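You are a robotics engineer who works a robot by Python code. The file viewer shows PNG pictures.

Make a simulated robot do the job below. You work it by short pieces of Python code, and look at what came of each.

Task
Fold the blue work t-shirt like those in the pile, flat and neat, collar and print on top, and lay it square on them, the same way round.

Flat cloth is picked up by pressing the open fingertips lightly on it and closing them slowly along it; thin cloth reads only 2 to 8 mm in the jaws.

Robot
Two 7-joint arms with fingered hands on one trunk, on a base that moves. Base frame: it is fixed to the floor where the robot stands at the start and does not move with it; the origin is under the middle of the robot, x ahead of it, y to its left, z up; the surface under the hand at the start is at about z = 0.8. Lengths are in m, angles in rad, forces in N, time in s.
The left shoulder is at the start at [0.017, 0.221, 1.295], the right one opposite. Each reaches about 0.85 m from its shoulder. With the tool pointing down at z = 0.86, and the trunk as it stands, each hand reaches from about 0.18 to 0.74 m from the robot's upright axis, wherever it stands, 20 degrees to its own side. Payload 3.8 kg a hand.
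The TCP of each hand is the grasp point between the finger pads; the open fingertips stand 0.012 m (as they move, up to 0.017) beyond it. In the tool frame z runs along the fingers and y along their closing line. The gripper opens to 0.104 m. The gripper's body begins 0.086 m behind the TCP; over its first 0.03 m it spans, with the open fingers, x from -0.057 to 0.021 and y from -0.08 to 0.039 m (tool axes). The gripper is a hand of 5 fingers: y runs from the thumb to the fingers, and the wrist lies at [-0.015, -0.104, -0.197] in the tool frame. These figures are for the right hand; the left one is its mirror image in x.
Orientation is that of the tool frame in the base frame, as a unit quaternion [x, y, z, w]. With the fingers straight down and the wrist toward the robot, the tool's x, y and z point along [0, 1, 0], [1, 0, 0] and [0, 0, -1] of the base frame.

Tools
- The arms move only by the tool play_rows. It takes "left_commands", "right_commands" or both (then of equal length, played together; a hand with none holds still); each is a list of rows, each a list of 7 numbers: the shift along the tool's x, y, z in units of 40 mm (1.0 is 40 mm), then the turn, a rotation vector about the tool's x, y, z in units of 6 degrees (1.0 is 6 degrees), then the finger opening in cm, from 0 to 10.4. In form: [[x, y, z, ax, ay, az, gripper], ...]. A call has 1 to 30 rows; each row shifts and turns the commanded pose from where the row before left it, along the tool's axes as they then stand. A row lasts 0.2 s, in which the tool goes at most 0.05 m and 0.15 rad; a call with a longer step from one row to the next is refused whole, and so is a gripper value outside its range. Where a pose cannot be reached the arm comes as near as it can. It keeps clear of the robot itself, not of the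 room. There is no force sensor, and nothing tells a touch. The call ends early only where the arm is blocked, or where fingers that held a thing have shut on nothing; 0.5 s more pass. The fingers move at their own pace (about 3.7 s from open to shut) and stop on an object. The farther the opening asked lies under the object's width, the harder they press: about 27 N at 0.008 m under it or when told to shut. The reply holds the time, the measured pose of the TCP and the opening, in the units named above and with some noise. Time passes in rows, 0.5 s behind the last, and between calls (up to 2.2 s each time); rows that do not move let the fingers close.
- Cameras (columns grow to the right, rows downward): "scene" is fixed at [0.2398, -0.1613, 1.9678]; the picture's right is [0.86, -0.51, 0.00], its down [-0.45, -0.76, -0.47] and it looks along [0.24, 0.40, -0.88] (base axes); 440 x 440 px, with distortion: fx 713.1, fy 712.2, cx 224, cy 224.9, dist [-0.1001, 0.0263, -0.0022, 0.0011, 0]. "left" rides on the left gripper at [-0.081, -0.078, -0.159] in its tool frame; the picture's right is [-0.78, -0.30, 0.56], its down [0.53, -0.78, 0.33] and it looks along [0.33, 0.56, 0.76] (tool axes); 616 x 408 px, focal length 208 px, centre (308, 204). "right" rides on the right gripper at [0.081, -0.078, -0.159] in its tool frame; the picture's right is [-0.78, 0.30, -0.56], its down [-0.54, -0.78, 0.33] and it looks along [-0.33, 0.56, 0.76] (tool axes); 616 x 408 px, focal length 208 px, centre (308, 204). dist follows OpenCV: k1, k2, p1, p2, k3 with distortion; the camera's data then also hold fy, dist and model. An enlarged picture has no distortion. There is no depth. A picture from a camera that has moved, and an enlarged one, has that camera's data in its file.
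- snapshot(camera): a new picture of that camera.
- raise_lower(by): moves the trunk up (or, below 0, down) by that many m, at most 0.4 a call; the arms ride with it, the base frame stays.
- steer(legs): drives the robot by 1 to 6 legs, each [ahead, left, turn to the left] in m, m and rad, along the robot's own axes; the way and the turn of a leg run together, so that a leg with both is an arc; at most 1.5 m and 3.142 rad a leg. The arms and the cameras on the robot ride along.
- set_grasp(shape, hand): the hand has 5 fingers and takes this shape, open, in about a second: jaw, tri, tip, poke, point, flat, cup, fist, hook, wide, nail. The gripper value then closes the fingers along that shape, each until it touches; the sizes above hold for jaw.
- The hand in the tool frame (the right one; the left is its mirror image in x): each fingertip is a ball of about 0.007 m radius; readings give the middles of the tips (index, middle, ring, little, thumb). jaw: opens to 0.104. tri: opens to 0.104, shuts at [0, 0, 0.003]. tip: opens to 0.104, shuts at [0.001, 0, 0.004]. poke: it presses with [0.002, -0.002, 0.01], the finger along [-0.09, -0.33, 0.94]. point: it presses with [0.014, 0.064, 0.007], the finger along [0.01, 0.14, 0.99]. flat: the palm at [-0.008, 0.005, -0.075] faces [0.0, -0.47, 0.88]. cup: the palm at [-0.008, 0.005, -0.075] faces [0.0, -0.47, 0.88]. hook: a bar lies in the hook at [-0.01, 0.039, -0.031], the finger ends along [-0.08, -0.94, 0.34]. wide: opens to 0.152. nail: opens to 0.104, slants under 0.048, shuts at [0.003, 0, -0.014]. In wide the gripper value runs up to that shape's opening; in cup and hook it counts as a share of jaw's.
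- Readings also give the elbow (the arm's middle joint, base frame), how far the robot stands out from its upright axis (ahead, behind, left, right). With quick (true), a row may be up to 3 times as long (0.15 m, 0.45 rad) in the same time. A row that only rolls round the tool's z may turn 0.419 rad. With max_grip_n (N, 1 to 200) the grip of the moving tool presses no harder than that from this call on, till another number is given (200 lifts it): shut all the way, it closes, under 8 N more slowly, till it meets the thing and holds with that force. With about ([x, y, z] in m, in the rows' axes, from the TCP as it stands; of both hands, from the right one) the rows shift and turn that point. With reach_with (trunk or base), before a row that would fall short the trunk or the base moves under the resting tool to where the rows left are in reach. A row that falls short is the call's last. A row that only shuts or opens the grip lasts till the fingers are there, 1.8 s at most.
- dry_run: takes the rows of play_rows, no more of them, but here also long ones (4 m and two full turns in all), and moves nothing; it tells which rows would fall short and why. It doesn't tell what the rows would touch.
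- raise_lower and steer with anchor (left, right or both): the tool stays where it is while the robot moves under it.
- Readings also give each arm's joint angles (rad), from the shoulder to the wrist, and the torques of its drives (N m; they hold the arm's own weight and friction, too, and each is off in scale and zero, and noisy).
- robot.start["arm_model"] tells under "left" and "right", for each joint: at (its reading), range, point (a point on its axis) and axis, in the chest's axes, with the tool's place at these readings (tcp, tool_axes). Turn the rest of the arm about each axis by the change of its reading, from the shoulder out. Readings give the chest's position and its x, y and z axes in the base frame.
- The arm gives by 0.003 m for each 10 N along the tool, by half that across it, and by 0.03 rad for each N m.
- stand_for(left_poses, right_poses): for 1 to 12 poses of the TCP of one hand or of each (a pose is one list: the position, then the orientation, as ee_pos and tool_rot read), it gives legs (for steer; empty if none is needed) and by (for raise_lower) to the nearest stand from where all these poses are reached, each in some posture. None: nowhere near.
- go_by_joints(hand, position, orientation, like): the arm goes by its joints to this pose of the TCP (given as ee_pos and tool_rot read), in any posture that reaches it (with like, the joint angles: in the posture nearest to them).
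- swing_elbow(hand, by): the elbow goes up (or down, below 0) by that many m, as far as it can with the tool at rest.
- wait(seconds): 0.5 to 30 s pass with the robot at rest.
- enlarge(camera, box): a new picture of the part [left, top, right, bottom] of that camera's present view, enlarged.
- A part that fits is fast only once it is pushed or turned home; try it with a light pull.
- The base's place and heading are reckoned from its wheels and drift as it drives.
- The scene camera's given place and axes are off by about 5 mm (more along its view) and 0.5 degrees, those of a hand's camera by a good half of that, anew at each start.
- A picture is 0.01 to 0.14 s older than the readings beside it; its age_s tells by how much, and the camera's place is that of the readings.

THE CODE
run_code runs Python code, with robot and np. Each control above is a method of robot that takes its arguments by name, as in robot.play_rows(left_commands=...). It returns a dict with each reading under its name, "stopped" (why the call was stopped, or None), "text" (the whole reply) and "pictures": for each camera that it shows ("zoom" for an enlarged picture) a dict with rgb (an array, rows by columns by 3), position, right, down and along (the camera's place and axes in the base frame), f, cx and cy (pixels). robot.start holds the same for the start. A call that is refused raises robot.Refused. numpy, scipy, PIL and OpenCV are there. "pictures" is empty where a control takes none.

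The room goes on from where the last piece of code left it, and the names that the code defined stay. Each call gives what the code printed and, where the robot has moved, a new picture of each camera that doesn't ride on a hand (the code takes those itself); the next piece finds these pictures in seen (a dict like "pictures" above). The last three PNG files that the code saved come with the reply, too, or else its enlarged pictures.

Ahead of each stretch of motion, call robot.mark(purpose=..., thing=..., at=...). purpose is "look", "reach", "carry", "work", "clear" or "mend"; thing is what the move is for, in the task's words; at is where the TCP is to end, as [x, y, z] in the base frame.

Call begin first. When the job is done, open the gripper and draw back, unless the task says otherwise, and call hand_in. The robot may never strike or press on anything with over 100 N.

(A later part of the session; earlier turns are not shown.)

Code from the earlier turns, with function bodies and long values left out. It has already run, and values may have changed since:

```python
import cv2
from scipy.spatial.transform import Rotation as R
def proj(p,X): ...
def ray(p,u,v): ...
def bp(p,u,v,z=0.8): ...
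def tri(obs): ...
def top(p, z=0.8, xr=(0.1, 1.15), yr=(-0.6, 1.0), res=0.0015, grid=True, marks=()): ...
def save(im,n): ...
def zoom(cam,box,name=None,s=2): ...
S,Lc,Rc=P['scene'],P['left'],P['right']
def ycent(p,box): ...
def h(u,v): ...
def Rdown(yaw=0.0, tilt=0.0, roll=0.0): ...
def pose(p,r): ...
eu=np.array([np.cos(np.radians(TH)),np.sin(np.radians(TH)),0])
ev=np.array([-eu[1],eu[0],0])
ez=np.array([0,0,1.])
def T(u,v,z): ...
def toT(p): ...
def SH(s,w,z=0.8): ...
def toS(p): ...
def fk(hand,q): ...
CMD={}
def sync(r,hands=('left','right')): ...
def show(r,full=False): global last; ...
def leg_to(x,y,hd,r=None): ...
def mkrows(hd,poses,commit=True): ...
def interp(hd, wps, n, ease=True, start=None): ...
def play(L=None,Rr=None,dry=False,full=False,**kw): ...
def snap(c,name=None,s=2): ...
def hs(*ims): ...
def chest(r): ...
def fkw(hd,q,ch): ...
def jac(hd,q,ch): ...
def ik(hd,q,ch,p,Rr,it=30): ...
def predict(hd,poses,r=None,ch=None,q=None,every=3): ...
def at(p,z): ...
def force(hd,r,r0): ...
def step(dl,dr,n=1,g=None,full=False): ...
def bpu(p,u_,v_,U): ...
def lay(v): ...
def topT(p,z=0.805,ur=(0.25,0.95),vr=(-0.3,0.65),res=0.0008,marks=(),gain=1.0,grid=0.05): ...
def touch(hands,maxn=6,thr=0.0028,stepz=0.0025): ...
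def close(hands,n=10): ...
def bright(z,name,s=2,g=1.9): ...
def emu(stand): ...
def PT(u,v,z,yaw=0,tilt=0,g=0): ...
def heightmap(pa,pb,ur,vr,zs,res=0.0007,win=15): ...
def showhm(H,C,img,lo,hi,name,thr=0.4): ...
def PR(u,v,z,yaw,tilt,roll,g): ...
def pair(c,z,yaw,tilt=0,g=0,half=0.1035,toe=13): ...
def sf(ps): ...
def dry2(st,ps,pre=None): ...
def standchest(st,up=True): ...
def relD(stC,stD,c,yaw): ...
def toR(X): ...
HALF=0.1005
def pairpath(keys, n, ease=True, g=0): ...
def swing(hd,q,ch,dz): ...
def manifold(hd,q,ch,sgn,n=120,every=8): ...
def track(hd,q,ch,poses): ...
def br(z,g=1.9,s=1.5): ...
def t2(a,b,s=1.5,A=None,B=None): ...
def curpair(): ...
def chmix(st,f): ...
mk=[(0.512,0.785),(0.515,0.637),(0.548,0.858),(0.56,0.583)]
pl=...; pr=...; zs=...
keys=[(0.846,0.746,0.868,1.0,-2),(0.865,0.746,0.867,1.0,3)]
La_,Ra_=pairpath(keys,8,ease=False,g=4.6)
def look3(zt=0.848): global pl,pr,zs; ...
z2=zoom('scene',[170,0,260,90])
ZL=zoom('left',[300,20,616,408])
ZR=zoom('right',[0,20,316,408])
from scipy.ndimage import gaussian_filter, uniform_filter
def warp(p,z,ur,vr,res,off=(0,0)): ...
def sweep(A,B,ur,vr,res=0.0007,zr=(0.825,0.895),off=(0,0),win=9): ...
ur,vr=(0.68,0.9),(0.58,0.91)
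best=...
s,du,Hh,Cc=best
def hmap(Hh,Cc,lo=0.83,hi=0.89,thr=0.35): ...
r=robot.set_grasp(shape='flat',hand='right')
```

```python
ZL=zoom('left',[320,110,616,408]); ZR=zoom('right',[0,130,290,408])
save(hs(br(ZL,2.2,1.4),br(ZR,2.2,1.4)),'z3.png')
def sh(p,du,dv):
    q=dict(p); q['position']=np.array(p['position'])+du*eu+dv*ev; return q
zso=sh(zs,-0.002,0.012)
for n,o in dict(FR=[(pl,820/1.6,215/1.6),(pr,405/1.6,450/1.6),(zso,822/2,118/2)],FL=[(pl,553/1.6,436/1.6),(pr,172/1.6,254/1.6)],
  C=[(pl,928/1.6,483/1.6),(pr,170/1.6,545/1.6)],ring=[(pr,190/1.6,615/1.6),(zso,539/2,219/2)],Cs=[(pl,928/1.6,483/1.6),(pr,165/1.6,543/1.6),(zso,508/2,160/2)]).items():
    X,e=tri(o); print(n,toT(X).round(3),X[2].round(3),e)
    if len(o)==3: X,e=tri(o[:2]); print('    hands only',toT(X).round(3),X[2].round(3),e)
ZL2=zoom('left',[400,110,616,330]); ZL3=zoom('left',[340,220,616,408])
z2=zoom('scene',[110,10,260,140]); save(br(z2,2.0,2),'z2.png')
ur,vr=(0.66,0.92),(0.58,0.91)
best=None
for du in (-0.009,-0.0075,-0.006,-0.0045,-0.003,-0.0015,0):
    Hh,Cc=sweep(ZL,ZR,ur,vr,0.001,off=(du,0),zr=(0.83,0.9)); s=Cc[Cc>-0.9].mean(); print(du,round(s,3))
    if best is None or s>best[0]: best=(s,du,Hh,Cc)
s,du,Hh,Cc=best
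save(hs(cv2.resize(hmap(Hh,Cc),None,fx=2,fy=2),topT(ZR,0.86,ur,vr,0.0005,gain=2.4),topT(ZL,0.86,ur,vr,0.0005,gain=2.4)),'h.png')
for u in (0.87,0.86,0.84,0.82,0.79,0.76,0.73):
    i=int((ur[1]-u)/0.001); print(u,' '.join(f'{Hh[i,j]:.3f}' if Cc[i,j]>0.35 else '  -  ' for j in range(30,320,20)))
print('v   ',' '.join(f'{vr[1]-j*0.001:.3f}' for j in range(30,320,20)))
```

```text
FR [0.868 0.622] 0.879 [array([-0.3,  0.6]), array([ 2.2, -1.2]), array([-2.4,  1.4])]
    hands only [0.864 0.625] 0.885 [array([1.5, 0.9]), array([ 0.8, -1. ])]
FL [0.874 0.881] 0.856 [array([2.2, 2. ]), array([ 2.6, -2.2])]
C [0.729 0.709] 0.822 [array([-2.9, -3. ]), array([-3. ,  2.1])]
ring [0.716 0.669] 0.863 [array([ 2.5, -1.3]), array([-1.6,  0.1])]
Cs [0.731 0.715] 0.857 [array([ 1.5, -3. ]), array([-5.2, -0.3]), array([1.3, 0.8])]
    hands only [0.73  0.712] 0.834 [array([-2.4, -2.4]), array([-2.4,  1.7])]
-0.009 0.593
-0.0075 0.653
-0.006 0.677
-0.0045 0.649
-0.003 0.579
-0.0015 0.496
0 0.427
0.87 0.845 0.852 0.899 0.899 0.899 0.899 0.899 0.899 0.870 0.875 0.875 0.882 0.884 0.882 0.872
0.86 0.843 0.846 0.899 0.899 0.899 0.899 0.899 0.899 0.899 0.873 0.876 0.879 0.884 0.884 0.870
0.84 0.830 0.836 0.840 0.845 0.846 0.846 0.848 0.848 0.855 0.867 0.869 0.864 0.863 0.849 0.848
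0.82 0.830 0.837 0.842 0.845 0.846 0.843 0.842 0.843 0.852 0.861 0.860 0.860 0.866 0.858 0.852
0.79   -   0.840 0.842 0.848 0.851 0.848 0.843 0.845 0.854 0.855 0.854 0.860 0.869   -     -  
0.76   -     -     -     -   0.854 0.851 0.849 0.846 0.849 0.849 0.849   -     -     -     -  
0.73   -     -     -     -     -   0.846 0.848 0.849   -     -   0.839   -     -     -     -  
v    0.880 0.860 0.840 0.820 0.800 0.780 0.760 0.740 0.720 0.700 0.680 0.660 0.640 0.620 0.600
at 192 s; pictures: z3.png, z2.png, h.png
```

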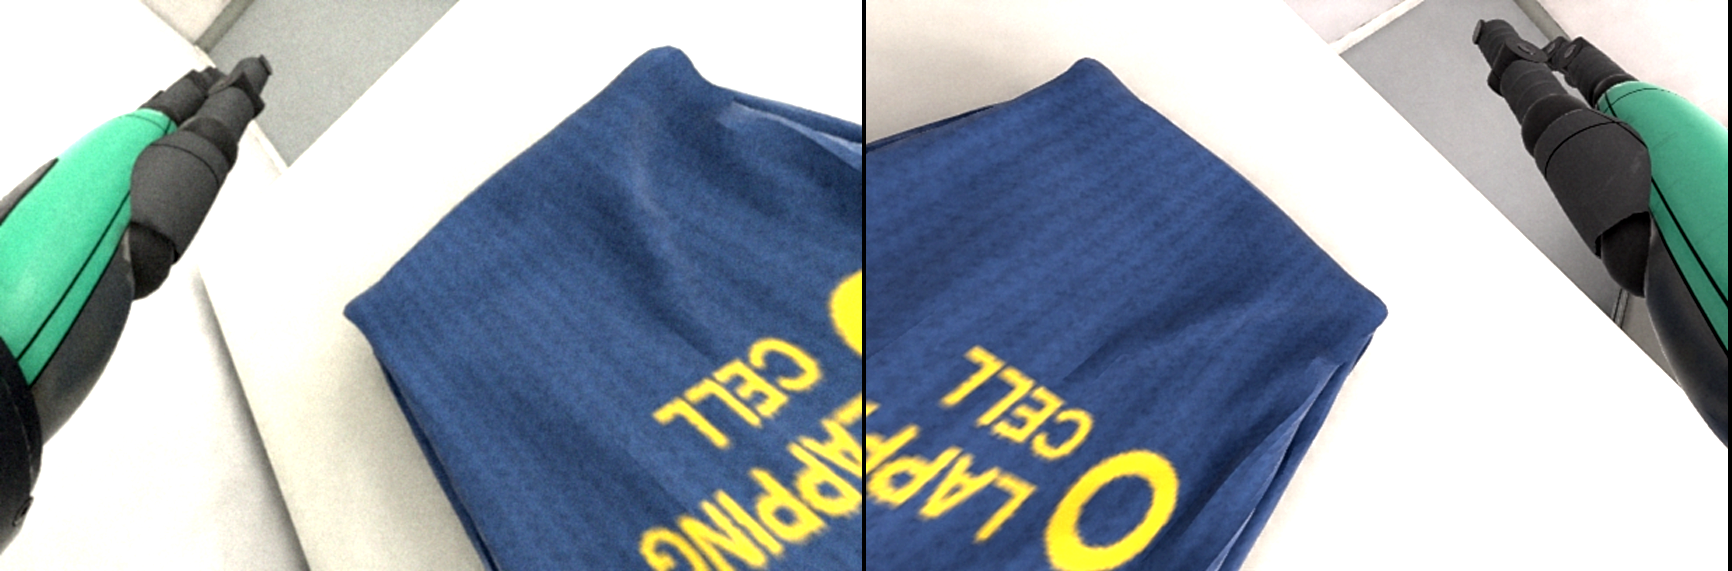

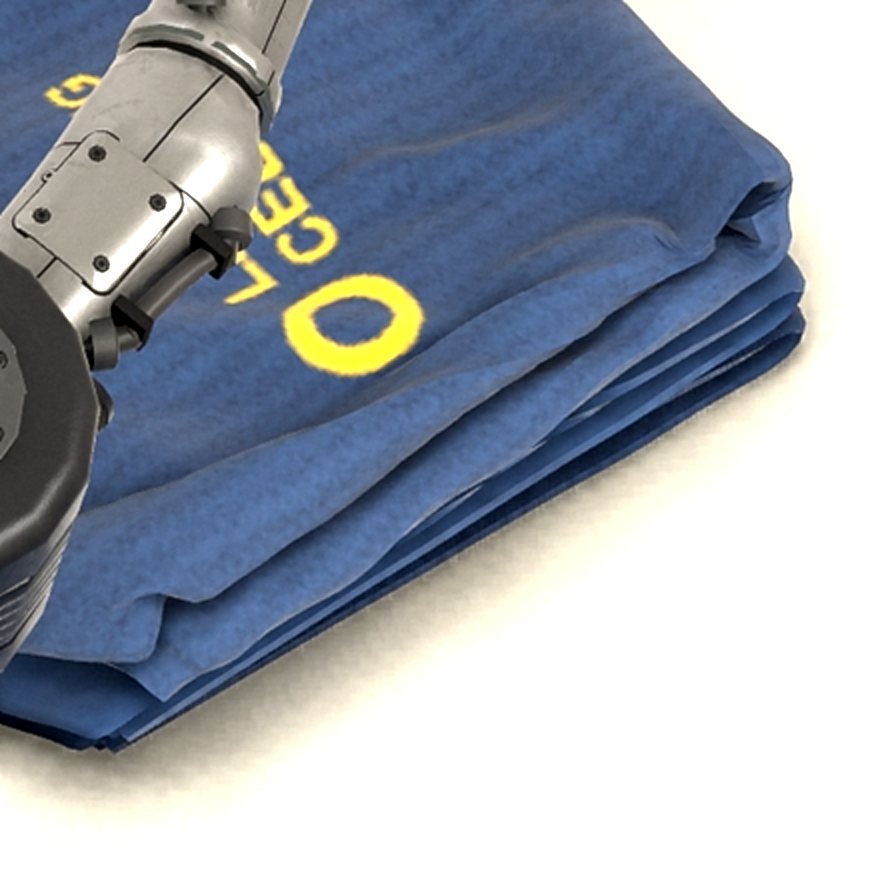

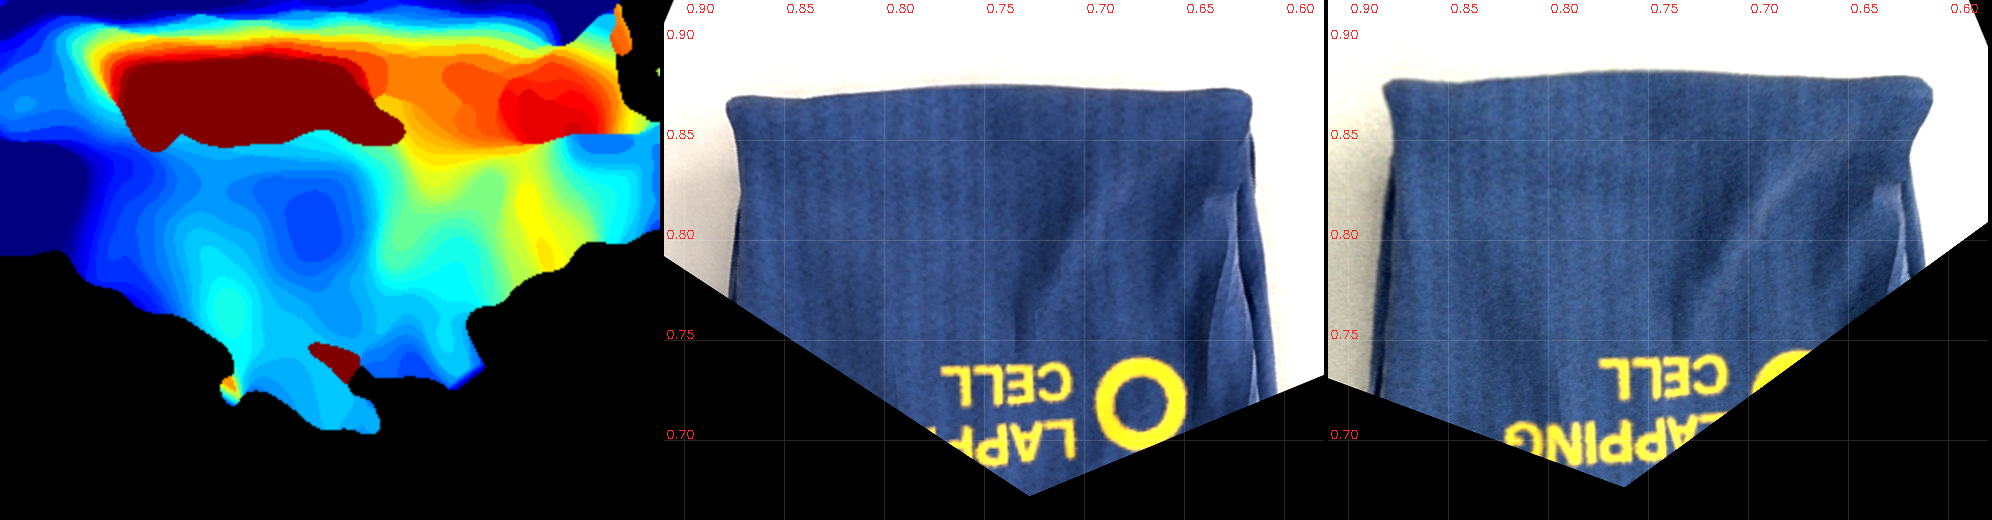

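```python
for k in CMD: CMD[k][2]=10.4
def fp(c,z,tilt=26,yaw=1,toe=13):
    a,b=pair(c,z,yaw,tilt,10.4,half=HALF,toe=toe); return a,(b[0]-[0,0,0.002],b[1],b[2])
A1=fp((0.79,0.745),0.86,22); A2=fp((0.785,0.745),0.815); A3=fp((0.785,0.745),0.792)
Lp=interp('left',[A1[0],A2[0]],12); Rp=interp('right',[A1[1],A2[1]],12)
predict('left',Lp+[A3[0]],every=3); predict('right',Rp+[A3[1]],every=3)
d=play(Lp+[A3[0]],Rp+[A3[1]],dry=True)
```

```text
left 0 tcp [0.85 0.85] 0.99 err 0.0 0.0 elbow [0.42 0.83] 1.125 q [ 1.36  0.1  -0.09  0.57  0.36 -1.12 -0.37]
left 3 tcp [0.82 0.85] 0.95 err 0.0 0.0 elbow [0.37 0.84] 1.031 q [ 1.01  0.14 -0.07  1.05  0.37 -1.14 -0.34]
left 6 tcp [0.8  0.85] 0.89 err 0.0 0.0 elbow [0.32 0.84] 0.972 q [ 0.74  0.15 -0.04  1.27  0.4  -0.98 -0.38]
left 9 tcp [0.79 0.85] 0.84 err 0.0 0.0 elbow [0.29 0.84] 0.945 q [ 0.59  0.15 -0.03  1.28  0.47 -0.75 -0.48]
left 12 tcp [0.78 0.85] 0.79 err 0.0 0.0 elbow [0.28 0.84] 0.94 q [ 0.55  0.15 -0.04  1.17  0.57 -0.58 -0.59]
right 0 tcp [0.85 0.65] 1.03 err 0.0 0.0 elbow [0.46 0.42] 1.177 q [ 1.61 -0.06 -1.25  0.57  0.86 -1.    0.54]
right 3 tcp [0.83 0.65] 0.97 err 0.0 0.0 elbow [0.47 0.36] 1.136 q [ 1.48  0.13 -1.36  0.97  0.67 -1.    0.84]
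right 6 tcp [0.8  0.64] 0.9 err 0.0 0.0 elbow [0.46 0.34] 1.097 q [ 1.35  0.21 -1.45  1.15  0.4  -0.95  1.1 ]
right 9 tcp [0.79 0.64] 0.84 err 0.0 0.0 elbow [0.44 0.34] 1.063 q [ 1.23  0.2  -1.52  1.14  0.12 -0.88  1.31]
right 12 tcp [0.79 0.64] 0.79 err 0.0 0.0 elbow [0.43 0.35] 1.039 q [ 1.14  0.14 -1.56  1.01 -0.06 -0.8   1.45]
every row is in reach
left fingertips at the last pose, as now bent (base frame): [[0.758, 0.903, 0.854], [0.771, 0.925, 0.855], [0.764, 0.948, 0.859], [0.741, 0.971, 0.862], [0.711, 0.878, 0.855]]
right fingertips at the last pose, as now bent (base frame): [[0.774, 0.768, 0.85], [0.792, 0.752, 0.85], [0.79, 0.727, 0.852], [0.772, 0.7, 0.853], [0.718, 0.787, 0.85]]
at 192 s; pictures: scene
```

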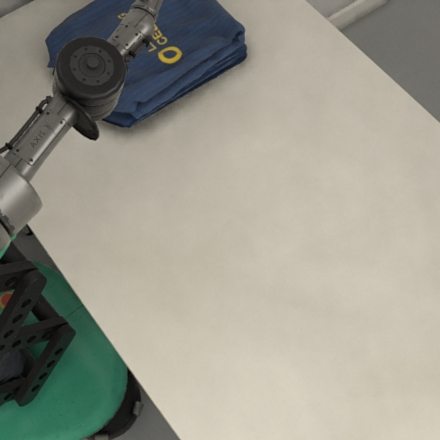

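```python
robot.mark(purpose='work',thing='folded blue t-shirt, pat the fold edge flat',at=[float(x) for x in A3[0][0]])
r0=play(Lp,Rp,full=True)
A25=fp((0.785,0.745),0.799)
r=play(interp('left',[A25[0]],3),interp('right',[A25[1]],3),full=True)
for k in CMD: print(k,force(k,r,r0).round(1))
look3()
```

```text
t 195.3 stopped None base [0.0505, 0.5686, 0.21] chest [0.0538, 0.5656, 1.1899] out [0.79, 0.39, 0.36, 0.35]
  left [0.6834 0.9278 0.8151] uv [0.783 0.846] err mm [-0.7  0.3  0.1] deg [ 0.2 -0.1 -0.3] w 0.0 elbow uv [0.28 0.87] 0.9461
     q [0.562, 0.271, -0.19, 1.246, 0.569, -0.592, -0.387] tau [15.84, 2.18, 2.23, 7.28, 0.31, 0.88, 0.02] 
     tips [[-0.0118, 0.0958, -0.0255], [0.0115, 0.1054, -0.0195], [0.033, 0.0978, -0.0238], [0.0547, 0.0763, -0.0358], [-0.0395, 0.0567, -0.0472]]
  right [0.709  0.7274 0.8136] uv [0.786 0.644] err mm [-1.  -0.8  0.6] deg [-0.1  0.2  0.4] w 0.096 elbow uv [0.44 0.34] 1.051
     q [1.192, 0.188, -1.569, 1.103, 0.005, -0.848, 1.419] tau [17.91, -1.21, 7.46, 2.09, -0.9, 0.12, 0.01] 
     tips [[0.0123, 0.0958, -0.0249], [-0.0102, 0.1056, -0.0206], [-0.032, 0.0975, -0.0241], [-0.0553, 0.0756, -0.0365], [0.0397, 0.0576, -0.0463]]
t 196.9 stopped None base [0.0505, 0.5686, 0.21] chest [0.0536, 0.5653, 1.1899] out [0.79, 0.39, 0.36, 0.35]
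  left [0.6839 0.9275 0.7995] uv [0.783 0.845] err mm [-0.2 -0.   0.5] deg [ 0.  -0.2 -0.3] w 0.096 elbow uv [0.28 0.87] 0.9461
     q [0.565, 0.269, -0.204, 1.196, 0.6, -0.543, -0.419] tau [14.7, 2.51, 1.86, 6.41, 0.28, 0.78, -0.03] 
     tips [[-0.0118, 0.0958, -0.0255], [0.0115, 0.1054, -0.0195], [0.033, 0.0978, -0.0238], [0.0547, 0.0763, -0.0358], [-0.0395, 0.0567, -0.0472]]
  right [0.709  0.7275 0.7979] uv [0.786 0.644] err mm [-1.  -0.7  0.9] deg [-0.1  0.2  0.4] w 0.096 elbow uv [0.44 0.35] 1.0441
     q [1.168, 0.164, -1.571, 1.049, -0.028, -0.817, 1.442] tau [18.09, -1.09, 7.23, 2.28, -0.91, 0.06, 0.04] 
     tips [[0.0106, 0.0962, -0.0253], [-0.0102, 0.1056, -0.0206], [-0.032, 0.0975, -0.0241], [-0.0553, 0.0756, -0.0365], [0.0397, 0.0576, -0.0463]]
left [-0.1 -0.3  1.8]
right [ 1.4  1.1 -1.1]
at 198 s; pictures: scene, hands.png, zs.png
```

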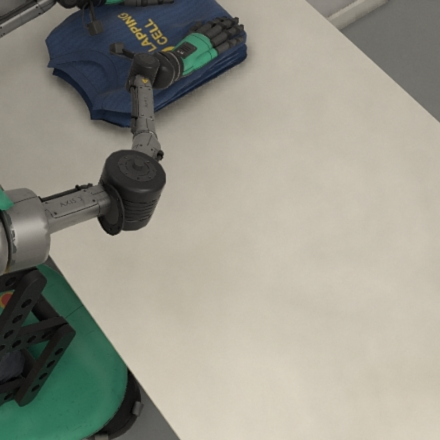

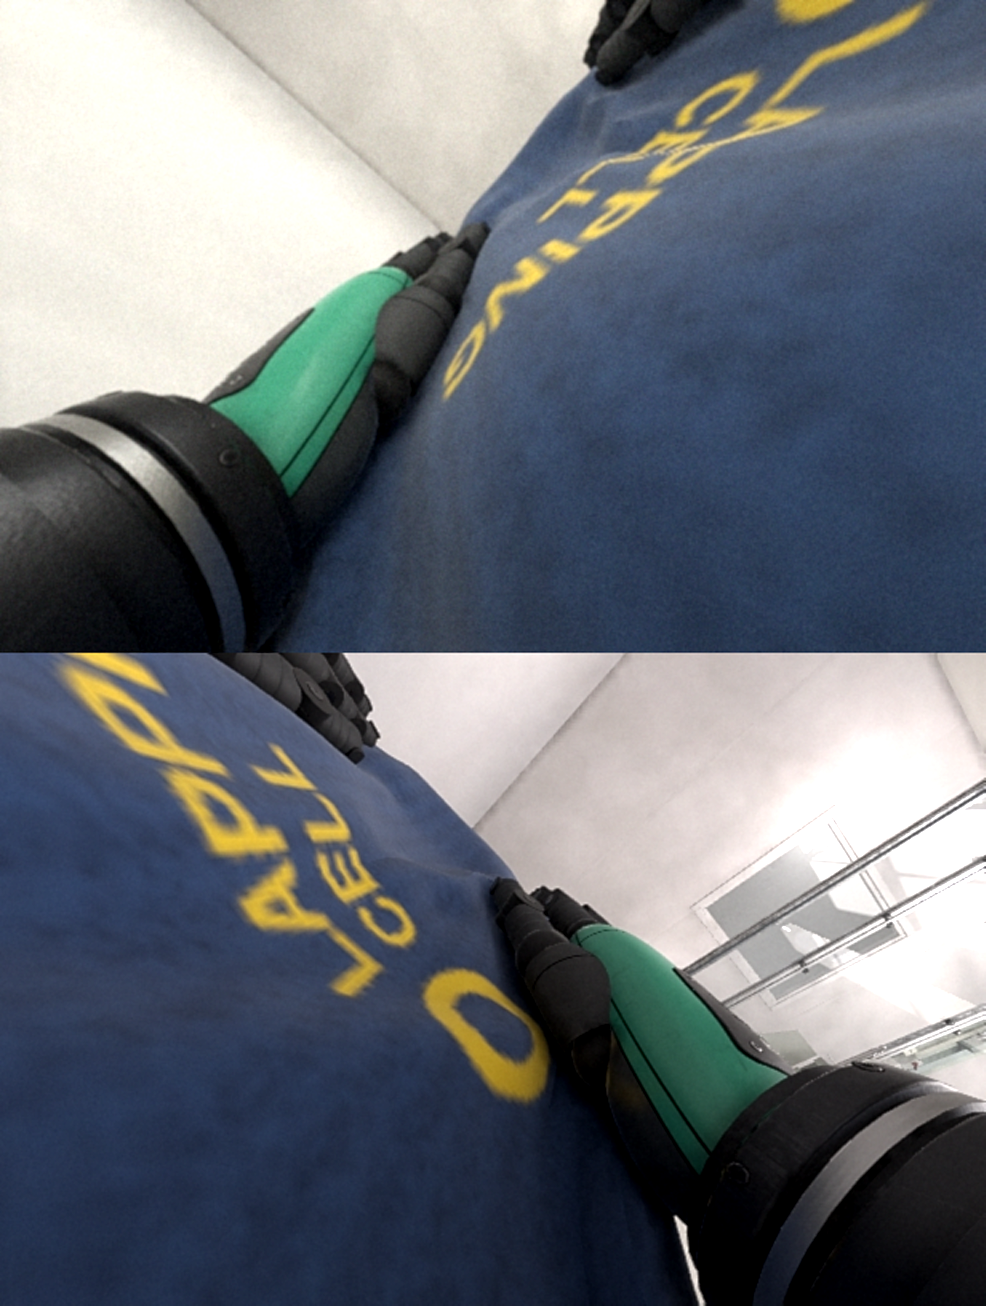

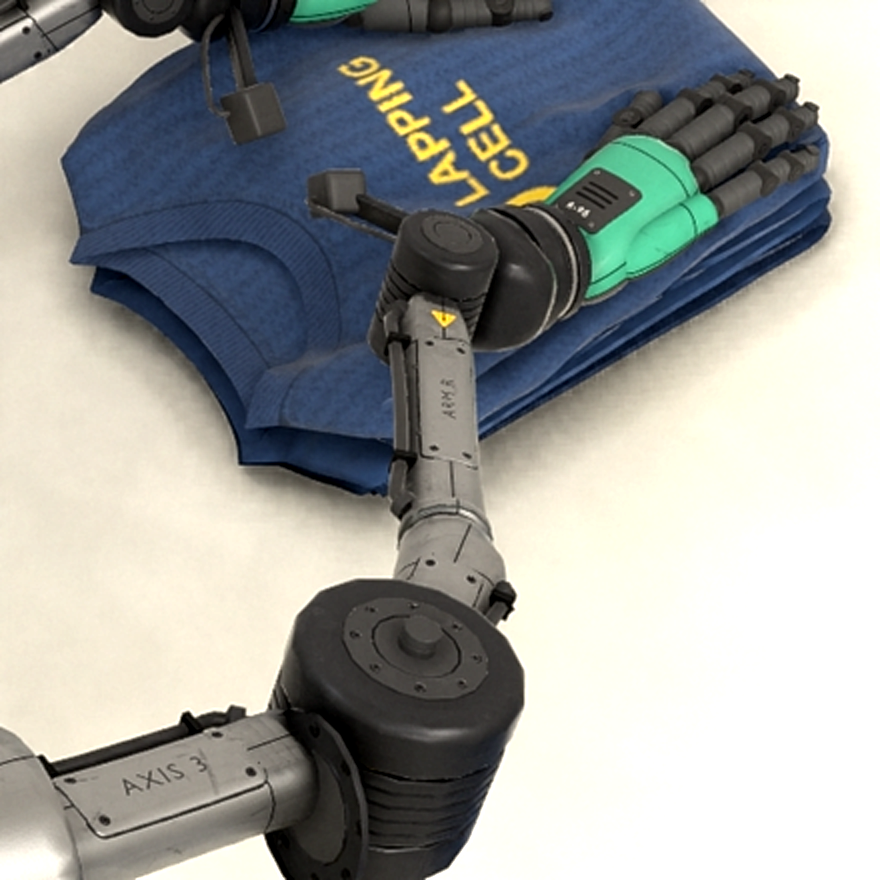

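```python
rb=r
r=step(np.array([0,0,-0.009]),np.array([0,0,-0.009]),n=2)
F={k:force(k,r,rb) for k in CMD}; print({k:v.round(1) for k,v in F.items()})
for i in range(2):
    dz={k:(np.array([0,0,-0.004]) if F[k][2]<6 and (r[k+'_ee_pos'][2]-CMD[k][0][2])<0.003 else np.zeros(3)) for k in CMD}
    if all(np.abs(v).sum()==0 for v in dz.values()): break
    r=step(dz['left'],dz['right'],n=1)
    F={k:force(k,r,rb) for k in CMD}; print({k:v.round(1) for k,v in F.items()})
show(r,True)
zs=zoom('scene',[30,0,260,170]); save(br(zs,1.7,2),'zs.png')
```

```text
t 199.0 stopped None base [0.0505, 0.5686, 0.21] chest [0.0528, 0.5652, 1.1898] out [0.79, 0.39, 0.35, 0.35]
  left [0.6837 0.9273 0.7934] uv [0.783 0.845] err mm [-0.4 -0.2  3.4] deg [-0.2 -0.5 -0.4] w 0.0 elbow uv [0.28 0.87] 0.9461
  right [0.7086 0.7278 0.7898] uv [0.785 0.644] err mm [-1.4 -0.4  1.8] deg [0.  0.1 0.4] w 0.096 elbow uv [0.43 0.35] 1.0411
{'left': array([3.1, 0.2, 1.9]), 'right': array([2.8, 1.3, 0.9])}
t 200.1 stopped None base [0.0505, 0.5686, 0.21] chest [0.0526, 0.565, 1.1898] out [0.79, 0.39, 0.36, 0.35]
  left [0.6838 0.927  0.7939] uv [0.783 0.845] err mm [-0.3 -0.5  3.9] deg [-0.1 -0.5 -0.4] w 0.096 elbow uv [0.28 0.87] 0.9461
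  right [0.7083 0.7277 0.7873] uv [0.785 0.644] err mm [-1.7 -0.5  3.3] deg [ 0.  -0.   0.4] w 0.0 elbow uv [0.43 0.35] 1.039
{'left': array([4.3, 0.4, 1.8]), 'right': array([-1.5, -1.4,  6.6])}
t 200.1 stopped None base [0.0505, 0.5686, 0.21] chest [0.0526, 0.565, 1.1898] out [0.79, 0.39, 0.36, 0.35]
  left [0.6838 0.927  0.7939] uv [0.783 0.845] err mm [-0.3 -0.5  3.9] deg [-0.1 -0.5 -0.4] w 0.096 elbow uv [0.28 0.87] 0.9461
     q [0.565, 0.269, -0.211, 1.173, 0.625, -0.517, -0.436] tau [11.89, 2.87, 1.12, 5.03, -0.08, -0.14, -0.1] 
     tips [[-0.0121, 0.0962, -0.0252], [0.0114, 0.1057, -0.0199], [0.033, 0.0978, -0.0238], [0.0547, 0.0763, -0.0358], [-0.0408, 0.0561, -0.0464]]
  right [0.7083 0.7277 0.7873] uv [0.785 0.644] err mm [-1.7 -0.5  3.3] deg [ 0.  -0.   0.4] w 0.0 elbow uv [0.43 0.35] 1.039
     q [1.147, 0.147, -1.569, 1.009, -0.061, -0.794, 1.464] tau [14.56, -0.92, 5.63, 1.43, -0.5, -0.11, 0.01] 
     tips [[0.0112, 0.0958, -0.0231], [-0.0105, 0.1065, -0.019], [-0.032, 0.0975, -0.0241], [-0.0553, 0.0756, -0.0365], [0.0416, 0.0564, -0.0469]]
at 201 s; pictures: scene, zs.png
```

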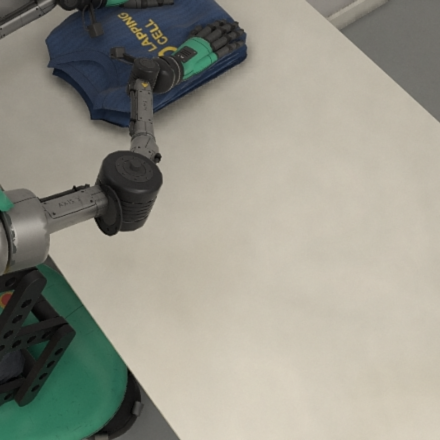

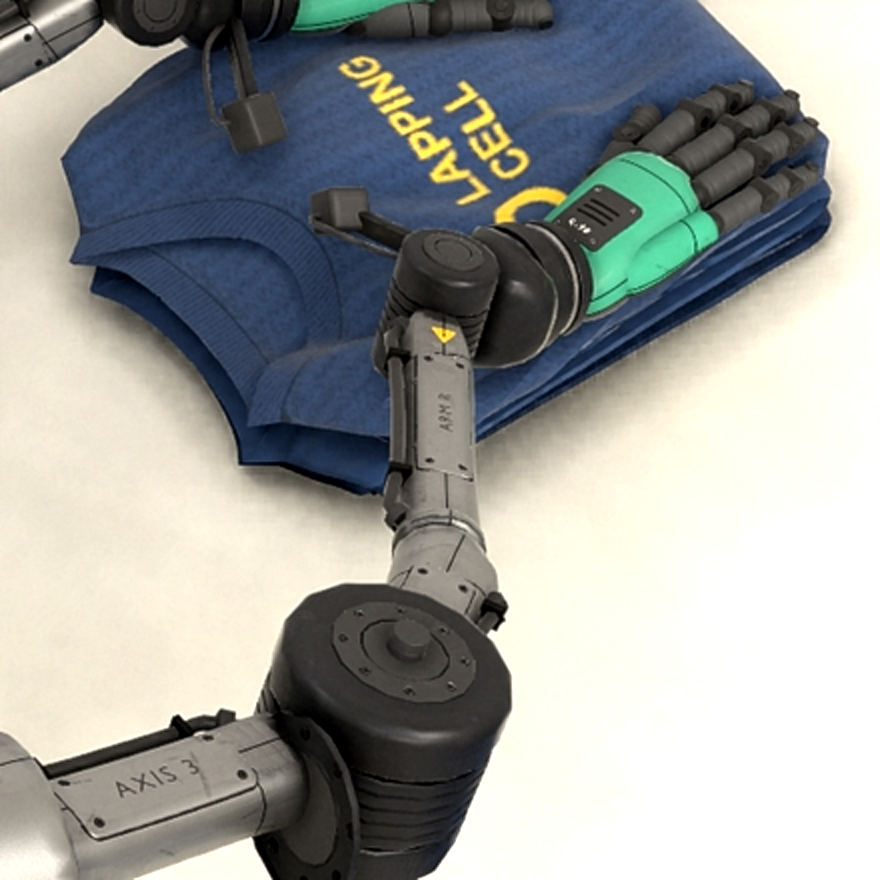

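```python
Rf=CMD['right'][1]; p0=CMD['right'][0].copy()
Rn=R.from_euler('z',np.radians(-5))*Rf
robot.mark(purpose='work',thing='folded blue t-shirt, pat the right edge flat',at=[float(x) for x in T(0.615,0.64,0.79)])
Rp=interp('right',[(p0+[0,0,0.04],Rf,10.4),(T(0.70,0.64,0.85),Rf,10.4),(T(0.617,0.64,0.832),Rn,10.4)],9)
predict('right',Rp+[(T(0.615,0.64,0.79),Rn,10.4)],every=3)
d=play(None,Rp,dry=True)
r=play(None,Rp,full=True)
zs=zoom('scene',[30,0,260,170]); save(br(zs,1.7,2),'zs.png')
z2=zoom('scene',[150,0,260,110]); save(br(z2,2.0,2),'z2.png')
pr=robot.snapshot(camera='right')['pictures']['right']; save(br(pr,1.7,1.6),'r.png')
```

```text
right 0 tcp [0.79 0.64] 0.8 err 0.0 0.0 elbow [0.43 0.35] 1.045 q [ 1.17  0.16 -1.56  1.05 -0.03 -0.83  1.43]
right 3 tcp [0.75 0.64] 0.84 err 0.0 0.0 elbow [0.44 0.31] 1.055 q [ 1.19  0.29 -1.55  1.38  0.01 -1.03  1.4 ]
right 6 tcp [0.65 0.64] 0.84 err 0.0 0.0 elbow [0.42 0.29] 1.038 q [ 1.12  0.37 -1.59  1.71 -0.08 -1.32  1.48]
right 9 tcp [0.61 0.64] 0.79 err 0.0 0.0 elbow [0.41 0.3 ] 1.01 q [ 1.02  0.32 -1.67  1.67 -0.2  -1.38  1.6 ]
every row is in reach
right fingertips at the last pose, as now bent (base frame): [[0.611, 0.74, 0.896], [0.627, 0.72, 0.898], [0.623, 0.697, 0.9], [0.605, 0.67, 0.904], [0.56, 0.757, 0.896]]
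t 204.0 stopped None base [0.0505, 0.5686, 0.21] chest [0.0529, 0.565, 1.1892] out [0.79, 0.39, 0.36, 0.35]
  left [0.6835 0.9272 0.7935] uv [0.783 0.845] err mm [-0.6 -0.3  3.5] deg [-0.1 -0.6 -0.3] w 0.0 elbow uv [0.28 0.87] 0.945
     q [0.565, 0.271, -0.211, 1.176, 0.625, -0.517, -0.436] tau [11.5, 3.28, 1.67, 4.91, -0.25, 0.02, -0.1] 
     tips [[-0.0121, 0.0962, -0.0252], [0.0114, 0.1057, -0.0199], [0.034, 0.0969, -0.0241], [0.0547, 0.0763, -0.0358], [-0.0364, 0.058, -0.0469]]
  right [0.5404 0.7032 0.8346] uv [0.615 0.639] err mm [-1.4 -1.6  2.6] deg [-0.  -0.1  0. ] w 0.0 elbow uv [0.42 0.29] 1.0283
     q [1.089, 0.36, -1.637, 1.789, -0.129, -1.452, 1.546] tau [14.26, -1.43, 8.33, 3.44, -1.2, 0.01, 0.03] 
     tips [[0.0124, 0.0979, -0.0255], [-0.0096, 0.1057, -0.0198], [-0.0324, 0.0955, -0.0196], [-0.0553, 0.0756, -0.0365], [0.0404, 0.0558, -0.0471]]
at 204 s; pictures: scene, zs.png, z2.png, r.png
```

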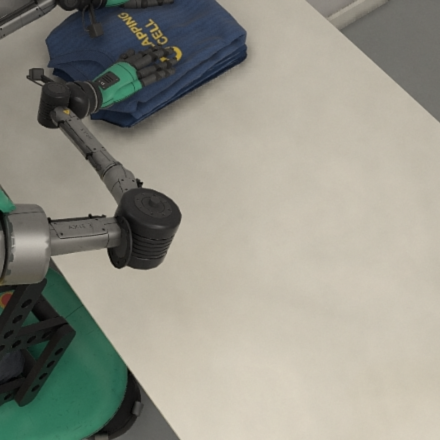

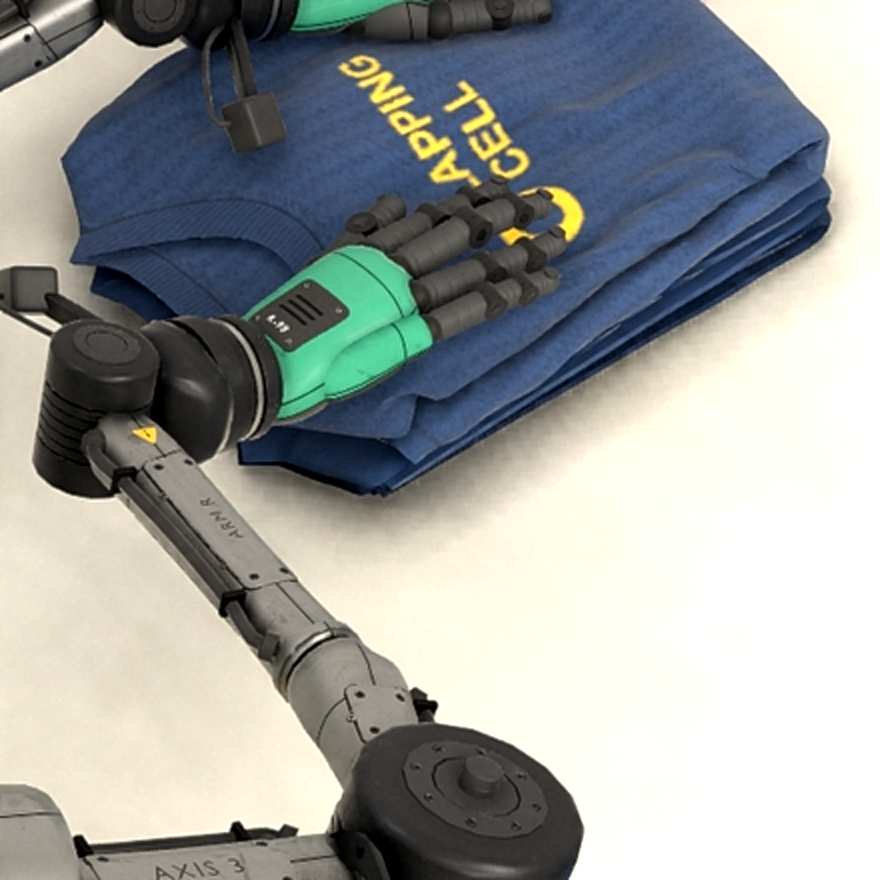

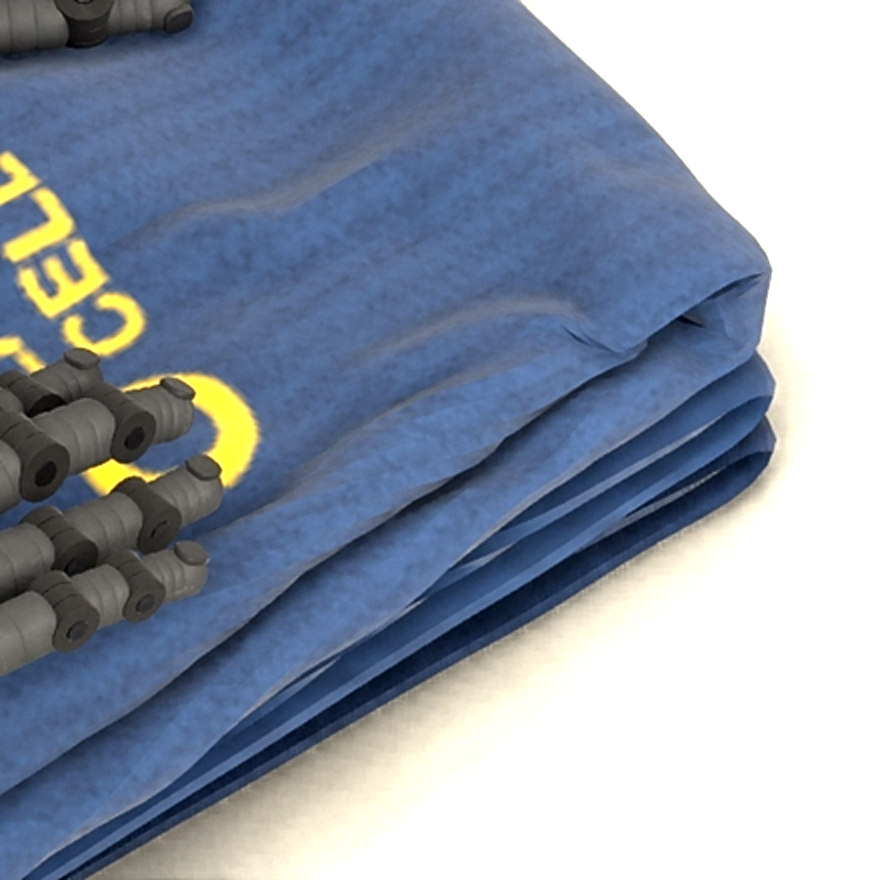

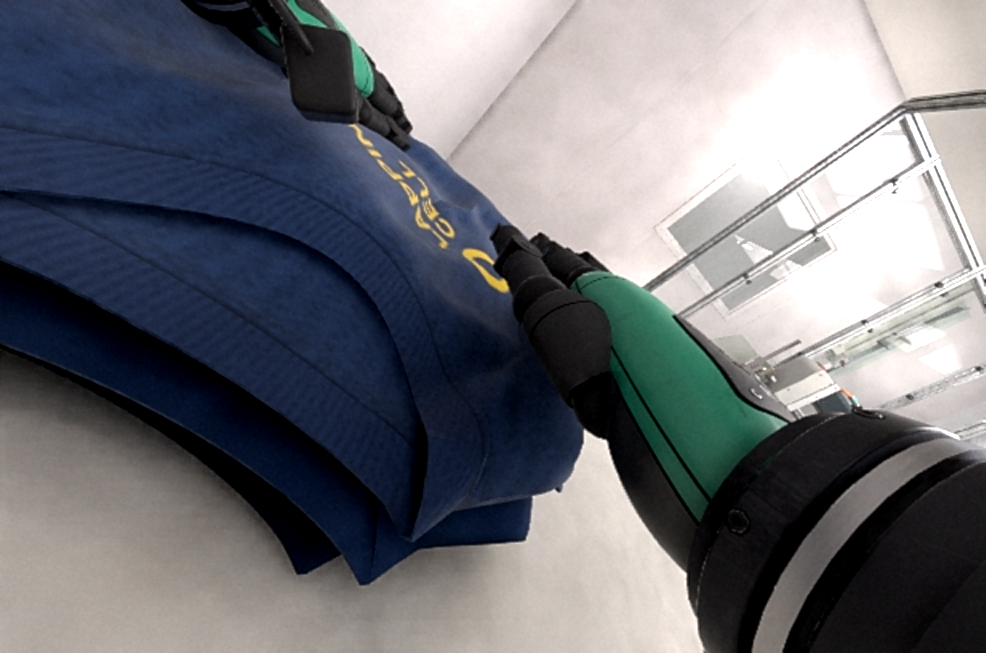

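```python
rb=r
Rp=interp('right',[(T(0.615,0.640,0.812),Rn,10.4),(T(0.615,0.633,0.795),Rn,10.4),(T(0.615,0.632,0.787),Rn,10.4)],7)
r=play(None,Rp,full=True); print(force('right',r,rb).round(1))
if r['right_ee_pos'][2]-CMD['right'][0][2]<0.003:
    r=step(None,np.array([0,0,-0.004]),n=1); print(force('right',r,rb).round(1))
zs=zoom('scene',[30,0,260,170]); save(br(zs,1.7,2),'zs.png')
```

```text
t 206.1 stopped None base [0.0505, 0.5686, 0.21] chest [0.0528, 0.5649, 1.1892] out [0.79, 0.39, 0.36, 0.36]
  left [0.6834 0.9273 0.7937] uv [0.783 0.845] err mm [-0.7 -0.2  3.7] deg [-0.  -0.6 -0.4] w 0.0 elbow uv [0.28 0.87] 0.945
     q [0.564, 0.271, -0.211, 1.176, 0.625, -0.517, -0.436] tau [11.39, 3.47, 1.55, 4.58, -0.18, 0.0, -0.11] 
     tips [[-0.0124, 0.0963, -0.0233], [0.0114, 0.1057, -0.0199], [0.0324, 0.0982, -0.0232], [0.0547, 0.0763, -0.0358], [-0.0364, 0.058, -0.0469]]
  right [0.5389 0.6948 0.7891] uv [0.613 0.63 ] err mm [-1.8 -1.8  2.1] deg [-0.1 -0.3  0.3] w 0.0 elbow uv [0.41 0.29] 1.011
     q [1.019, 0.358, -1.674, 1.705, -0.215, -1.382, 1.604] tau [12.67, -0.44, 7.17, 3.45, -0.81, -0.16, -0.01] 
     tips [[0.0124, 0.0979, -0.0255], [-0.0096, 0.1057, -0.0198], [-0.0327, 0.0973, -0.0242], [-0.0553, 0.0756, -0.0365], [0.0404, 0.0558, -0.0471]]
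[2.4 2.7 0.9]
t 207.2 stopped None base [0.0505, 0.5686, 0.21] chest [0.0526, 0.5648, 1.1892] out [0.79, 0.39, 0.36, 0.36]
  left [0.6833 0.9272 0.7936] uv [0.782 0.845] err mm [-0.8 -0.3  3.6] deg [-0.  -0.7 -0.3] w 0.0 elbow uv [0.28 0.87] 0.945
  right [0.5396 0.6951 0.7867] uv [0.614 0.631] err mm [-1.1 -1.5  3.7] deg [ 0.1 -0.4  0.3] w 0.0 elbow uv [0.41 0.29] 1.009
[2.7 2.2 3.1]
at 208 s; pictures: scene, zs.png
```

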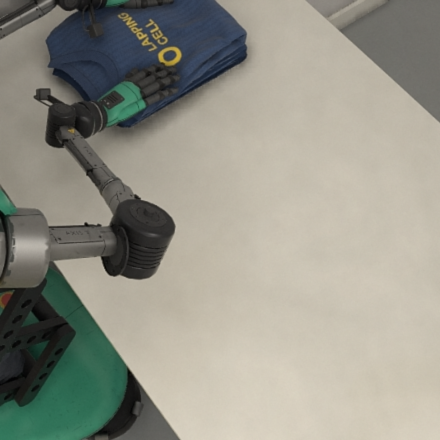

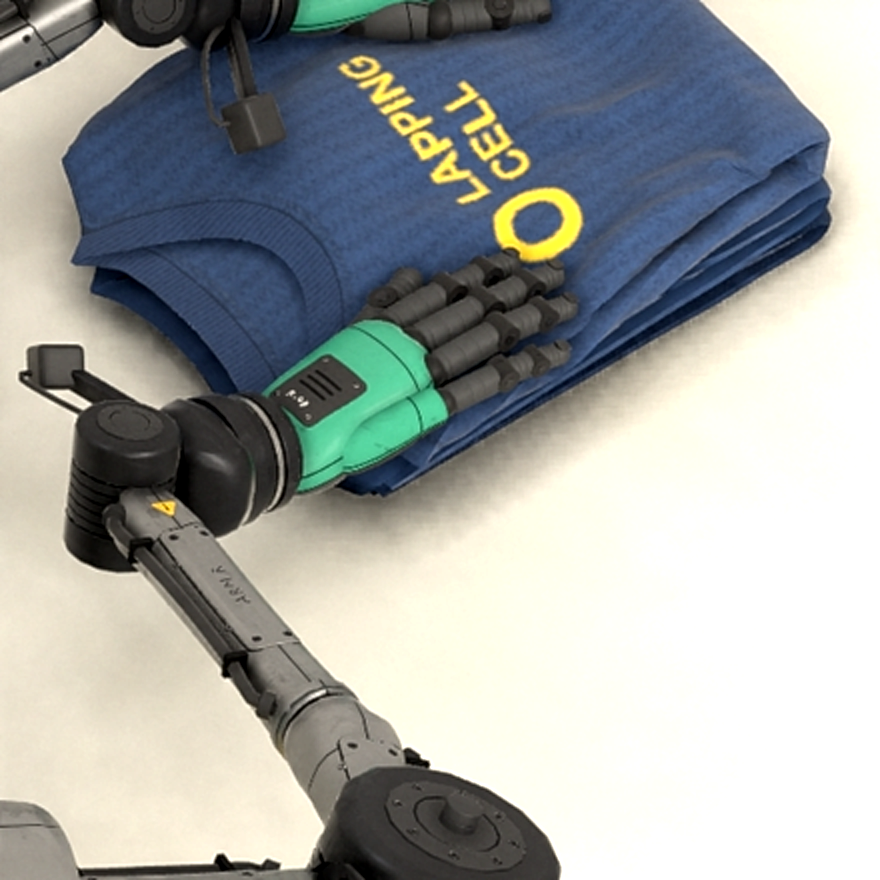

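```python
pl0,Rl0=CMD['left'][0].copy(),CMD['left'][1]; pr0,Rr0=CMD['right'][0].copy(),CMD['right'][1]
Le=PT(0.58,0.85,1.03,-8,10,10.4); Re=PT(0.54,0.27,1.0,12,12,10.4)
robot.mark(purpose='clear',thing='folded blue t-shirt on the pile',at=[float(x) for x in Le[0]])
Lp=interp('left',[(pl0+[0,0,0.05],Rl0,10.4),(T(0.72,0.847,0.93),Rl0,10.4),Le],16)
Rp=interp('right',[(pr0+[0,0,0.055],Rr0,10.4),(T(0.60,0.56,0.91),Rr0,10.4),Re],16)
predict('left',Lp,every=3); predict('right',Rp,every=3)
d=play(Lp,Rp,dry=True)
```

```text
left 0 tcp [0.78 0.85] 0.8 err 0.0 0.0 elbow [0.28 0.87] 0.946 q [ 0.57  0.27 -0.2   1.2   0.58 -0.56 -0.4 ]
left 3 tcp [0.78 0.85] 0.86 err 0.0 0.0 elbow [0.28 0.87] 0.948 q [ 0.57  0.28 -0.17  1.35  0.52 -0.7  -0.32]
left 6 tcp [0.73 0.85] 0.92 err 0.0 0.0 elbow [0.25 0.89] 0.938 q [ 0.47  0.34 -0.11  1.68  0.49 -0.91 -0.21]
left 9 tcp [0.68 0.85] 0.97 err 0.0 0.0 elbow [0.24 0.9 ] 0.941 q [ 0.44  0.39 -0.05  1.93  0.5  -1.21 -0.09]
left 12 tcp [0.62 0.85] 1.01 err 0.0 0.0 elbow [0.24 0.92] 0.948 q [ 0.45  0.44  0.02  2.11  0.57 -1.51  0.02]
left 15 tcp [0.58 0.85] 1.03 err 0.0 0.0 elbow [0.24 0.92] 0.954 q [ 0.47  0.47  0.07  2.22  0.63 -1.7   0.09]
right 0 tcp [0.62 0.63] 0.8 err 0.0 0.0 elbow [0.41 0.29] 1.014 q [ 1.03  0.36 -1.65  1.73 -0.19 -1.4   1.58]
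right 3 tcp [0.61 0.62] 0.87 err 0.0 0.0 elbow [0.42 0.26] 1.039 q [ 1.11  0.45 -1.58  1.93 -0.09 -1.5   1.48]
right 6 tcp [0.59 0.53] 0.93 err 0.0 0.0 elbow [0.39 0.17] 1.078 q [ 1.17  0.8  -1.5   2.28  0.06 -1.49  1.42]
right 9 tcp [0.57 0.43] 0.97 err 0.0 0.0 elbow [0.32 0.09] 1.138 q [ 1.23  1.24 -1.38  2.5   0.35 -1.27  1.32]
right 12 tcp [0.55 0.34] 0.99 err 0.016 0.0 elbow [0.21 0.05] 1.192 q [ 1.26  1.66 -1.28  2.5   0.72 -0.9   1.06]
right 15 tcp [0.54 0.27] 1.0 err 0.0 0.0 elbow [0.13 0.05] 1.229 q [ 1.26  1.97 -1.27  2.5   1.04 -0.66  0.75]
right hand would fall short: row 11, 12, 13, 14, 15, 16 (row 11: joint 4 at its end (1 is at the shoulder); short by 0.03 m and 0.017 rad; another posture of the arm reaches the last pose; with reach_with the robot looks for a place from which the rows are in reach)
left fingertips at the last pose, as now bent (base frame): [[0.571, 0.895, 1.072], [0.583, 0.917, 1.068], [0.575, 0.94, 1.071], [0.552, 0.962, 1.079], [0.529, 0.871, 1.087]]
right fingertips at the last pose, as now bent (base frame): [[0.588, 0.367, 1.048], [0.606, 0.349, 1.043], [0.603, 0.325, 1.045], [0.588, 0.296, 1.053], [0.538, 0.38, 1.06]]
at 208 s; pictures: scene
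```

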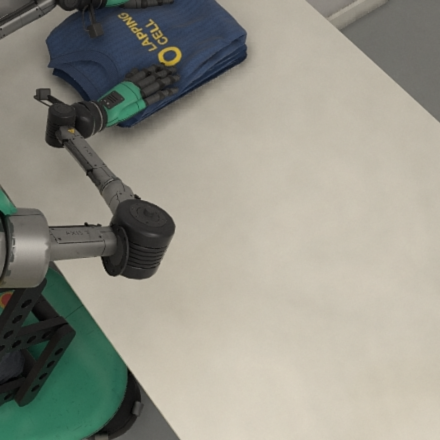

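```python
Le=PT(0.61,0.82,1.02,-8,10,10.4); Re=PT(0.66,0.31,0.97,5,12,10.4)
robot.mark(purpose='clear',thing='folded blue t-shirt on the pile',at=[float(x) for x in Le[0]])
Lp=interp('left',[(pl0+[0,0,0.05],Rl0,10.4),(T(0.73,0.84,0.93),Rl0,10.4),Le],15)
Rp=interp('right',[(pr0+[0,0,0.055],Rr0,10.4),(T(0.625,0.56,0.90),Rr0,10.4),Re],15)
predict('left',Lp,every=7); predict('right',Rp,every=4)
d=play(Lp,Rp,dry=True)
if 'every row is in reach' in d['text']:
    r=play(Lp,Rp,full=True)
    zs=zoom('scene',[30,0,260,170]); save(br(zs,1.7,2),'zs.png')
    pl=robot.snapshot(camera='left')['pictures']['left']; pr=robot.snapshot(camera='right')['pictures']['right']
    save(np.clip((cv2.resize(np.vstack([pl['rgb'],pr['rgb']]),None,fx=1.6,fy=1.6,interpolation=cv2.INTER_CUBIC)-10.)*1.5,0,255).astype(np.uint8),'hands.png')
    save(hs(topT(zs,0.852,(0.42,0.95),(0.5,0.95),0.0008,gain=1.8,marks=mk),topT(S,0.833,(0.42,0.95),(0.5,0.95),0.0008,gain=1.8,marks=mk),topT(pl,0.852,(0.42,0.95),(0.5,0.95),0.0008,gain=1.8)),'a.png')
```

```text
left 0 tcp [0.78 0.85] 0.8 err 0.0 0.0 elbow [0.28 0.87] 0.946 q [ 0.57  0.27 -0.2   1.2   0.58 -0.56 -0.4 ]
left 7 tcp [0.72 0.84] 0.94 err 0.0 0.0 elbow [0.25 0.89] 0.939 q [ 0.47  0.34 -0.1   1.76  0.46 -1.01 -0.16]
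left 14 tcp [0.61 0.82] 1.02 err 0.0 0.0 elbow [0.26 0.9 ] 0.952 q [ 0.53  0.39 -0.04  2.14  0.51 -1.67  0.1 ]
right 0 tcp [0.62 0.63] 0.8 err 0.0 0.0 elbow [0.41 0.29] 1.014 q [ 1.03  0.36 -1.65  1.72 -0.19 -1.4   1.58]
right 4 tcp [0.62 0.59] 0.89 err 0.0 0.0 elbow [0.42 0.23] 1.051 q [ 1.14  0.55 -1.56  2.01 -0.05 -1.47  1.46]
right 8 tcp [0.64 0.47] 0.94 err 0.0 0.0 elbow [0.37 0.13] 1.109 q [ 1.22  0.99 -1.42  2.23  0.27 -1.28  1.34]
right 12 tcp [0.65 0.35] 0.97 err 0.0 0.0 elbow [0.3  0.07] 1.156 q [ 1.29  1.34 -1.33  2.2   0.64 -1.01  1.11]
right 14 tcp [0.66 0.31] 0.97 err 0.0 0.0 elbow [0.27 0.06] 1.166 q [ 1.3   1.42 -1.32  2.15  0.78 -0.92  0.99]
every row is in reach
left fingertips at the last pose, as now bent (base frame): [[0.605, 0.868, 1.061], [0.616, 0.891, 1.058], [0.608, 0.913, 1.061], [0.585, 0.936, 1.069], [0.563, 0.845, 1.077]]
right fingertips at the last pose, as now bent (base frame): [[0.707, 0.41, 1.018], [0.723, 0.391, 1.013], [0.717, 0.367, 1.015], [0.699, 0.34, 1.022], [0.659, 0.43, 1.029]]
t 211.2 stopped None base [0.0505, 0.5686, 0.21] chest [0.0541, 0.5653, 1.1889] out [0.63, 0.39, 0.4, 0.58]
  left [0.5149 0.8832 1.0202] uv [0.61 0.82] err mm [0.1 0.3 0.2] deg [0.1 0.3 0.1] w 0.096 elbow uv [0.26 0.9 ] 0.9521
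     q [0.534, 0.387, -0.045, 2.14, 0.515, -1.674, 0.098] tau [12.88, 2.68, 2.43, 4.83, 0.04, 0.83, 0.0] 
     tips [[-0.0124, 0.0963, -0.0233], [0.0114, 0.1057, -0.0199], [0.0315, 0.0966, -0.0246], [0.0547, 0.0763, -0.0358], [-0.0405, 0.0576, -0.0467]]
  right [0.6228 0.38   0.9713] uv [0.661 0.308] err mm [ 1.5 -1.6  1.3] deg [-0.1  0.1  0.2] w 0.0 elbow uv [0.27 0.06] 1.1669
     q [1.307, 1.428, -1.318, 2.145, 0.792, -0.922, 0.977] tau [9.82, 3.25, 9.41, 0.89, -0.87, 0.45, 0.08] 
     tips [[0.0125, 0.0962, -0.0251], [-0.0107, 0.1057, -0.0198], [-0.0327, 0.0983, -0.0237], [-0.0553, 0.0756, -0.0365], [0.04, 0.057, -0.0466]]
at 211 s; pictures: scene, zs.png, hands.png, a.png
```

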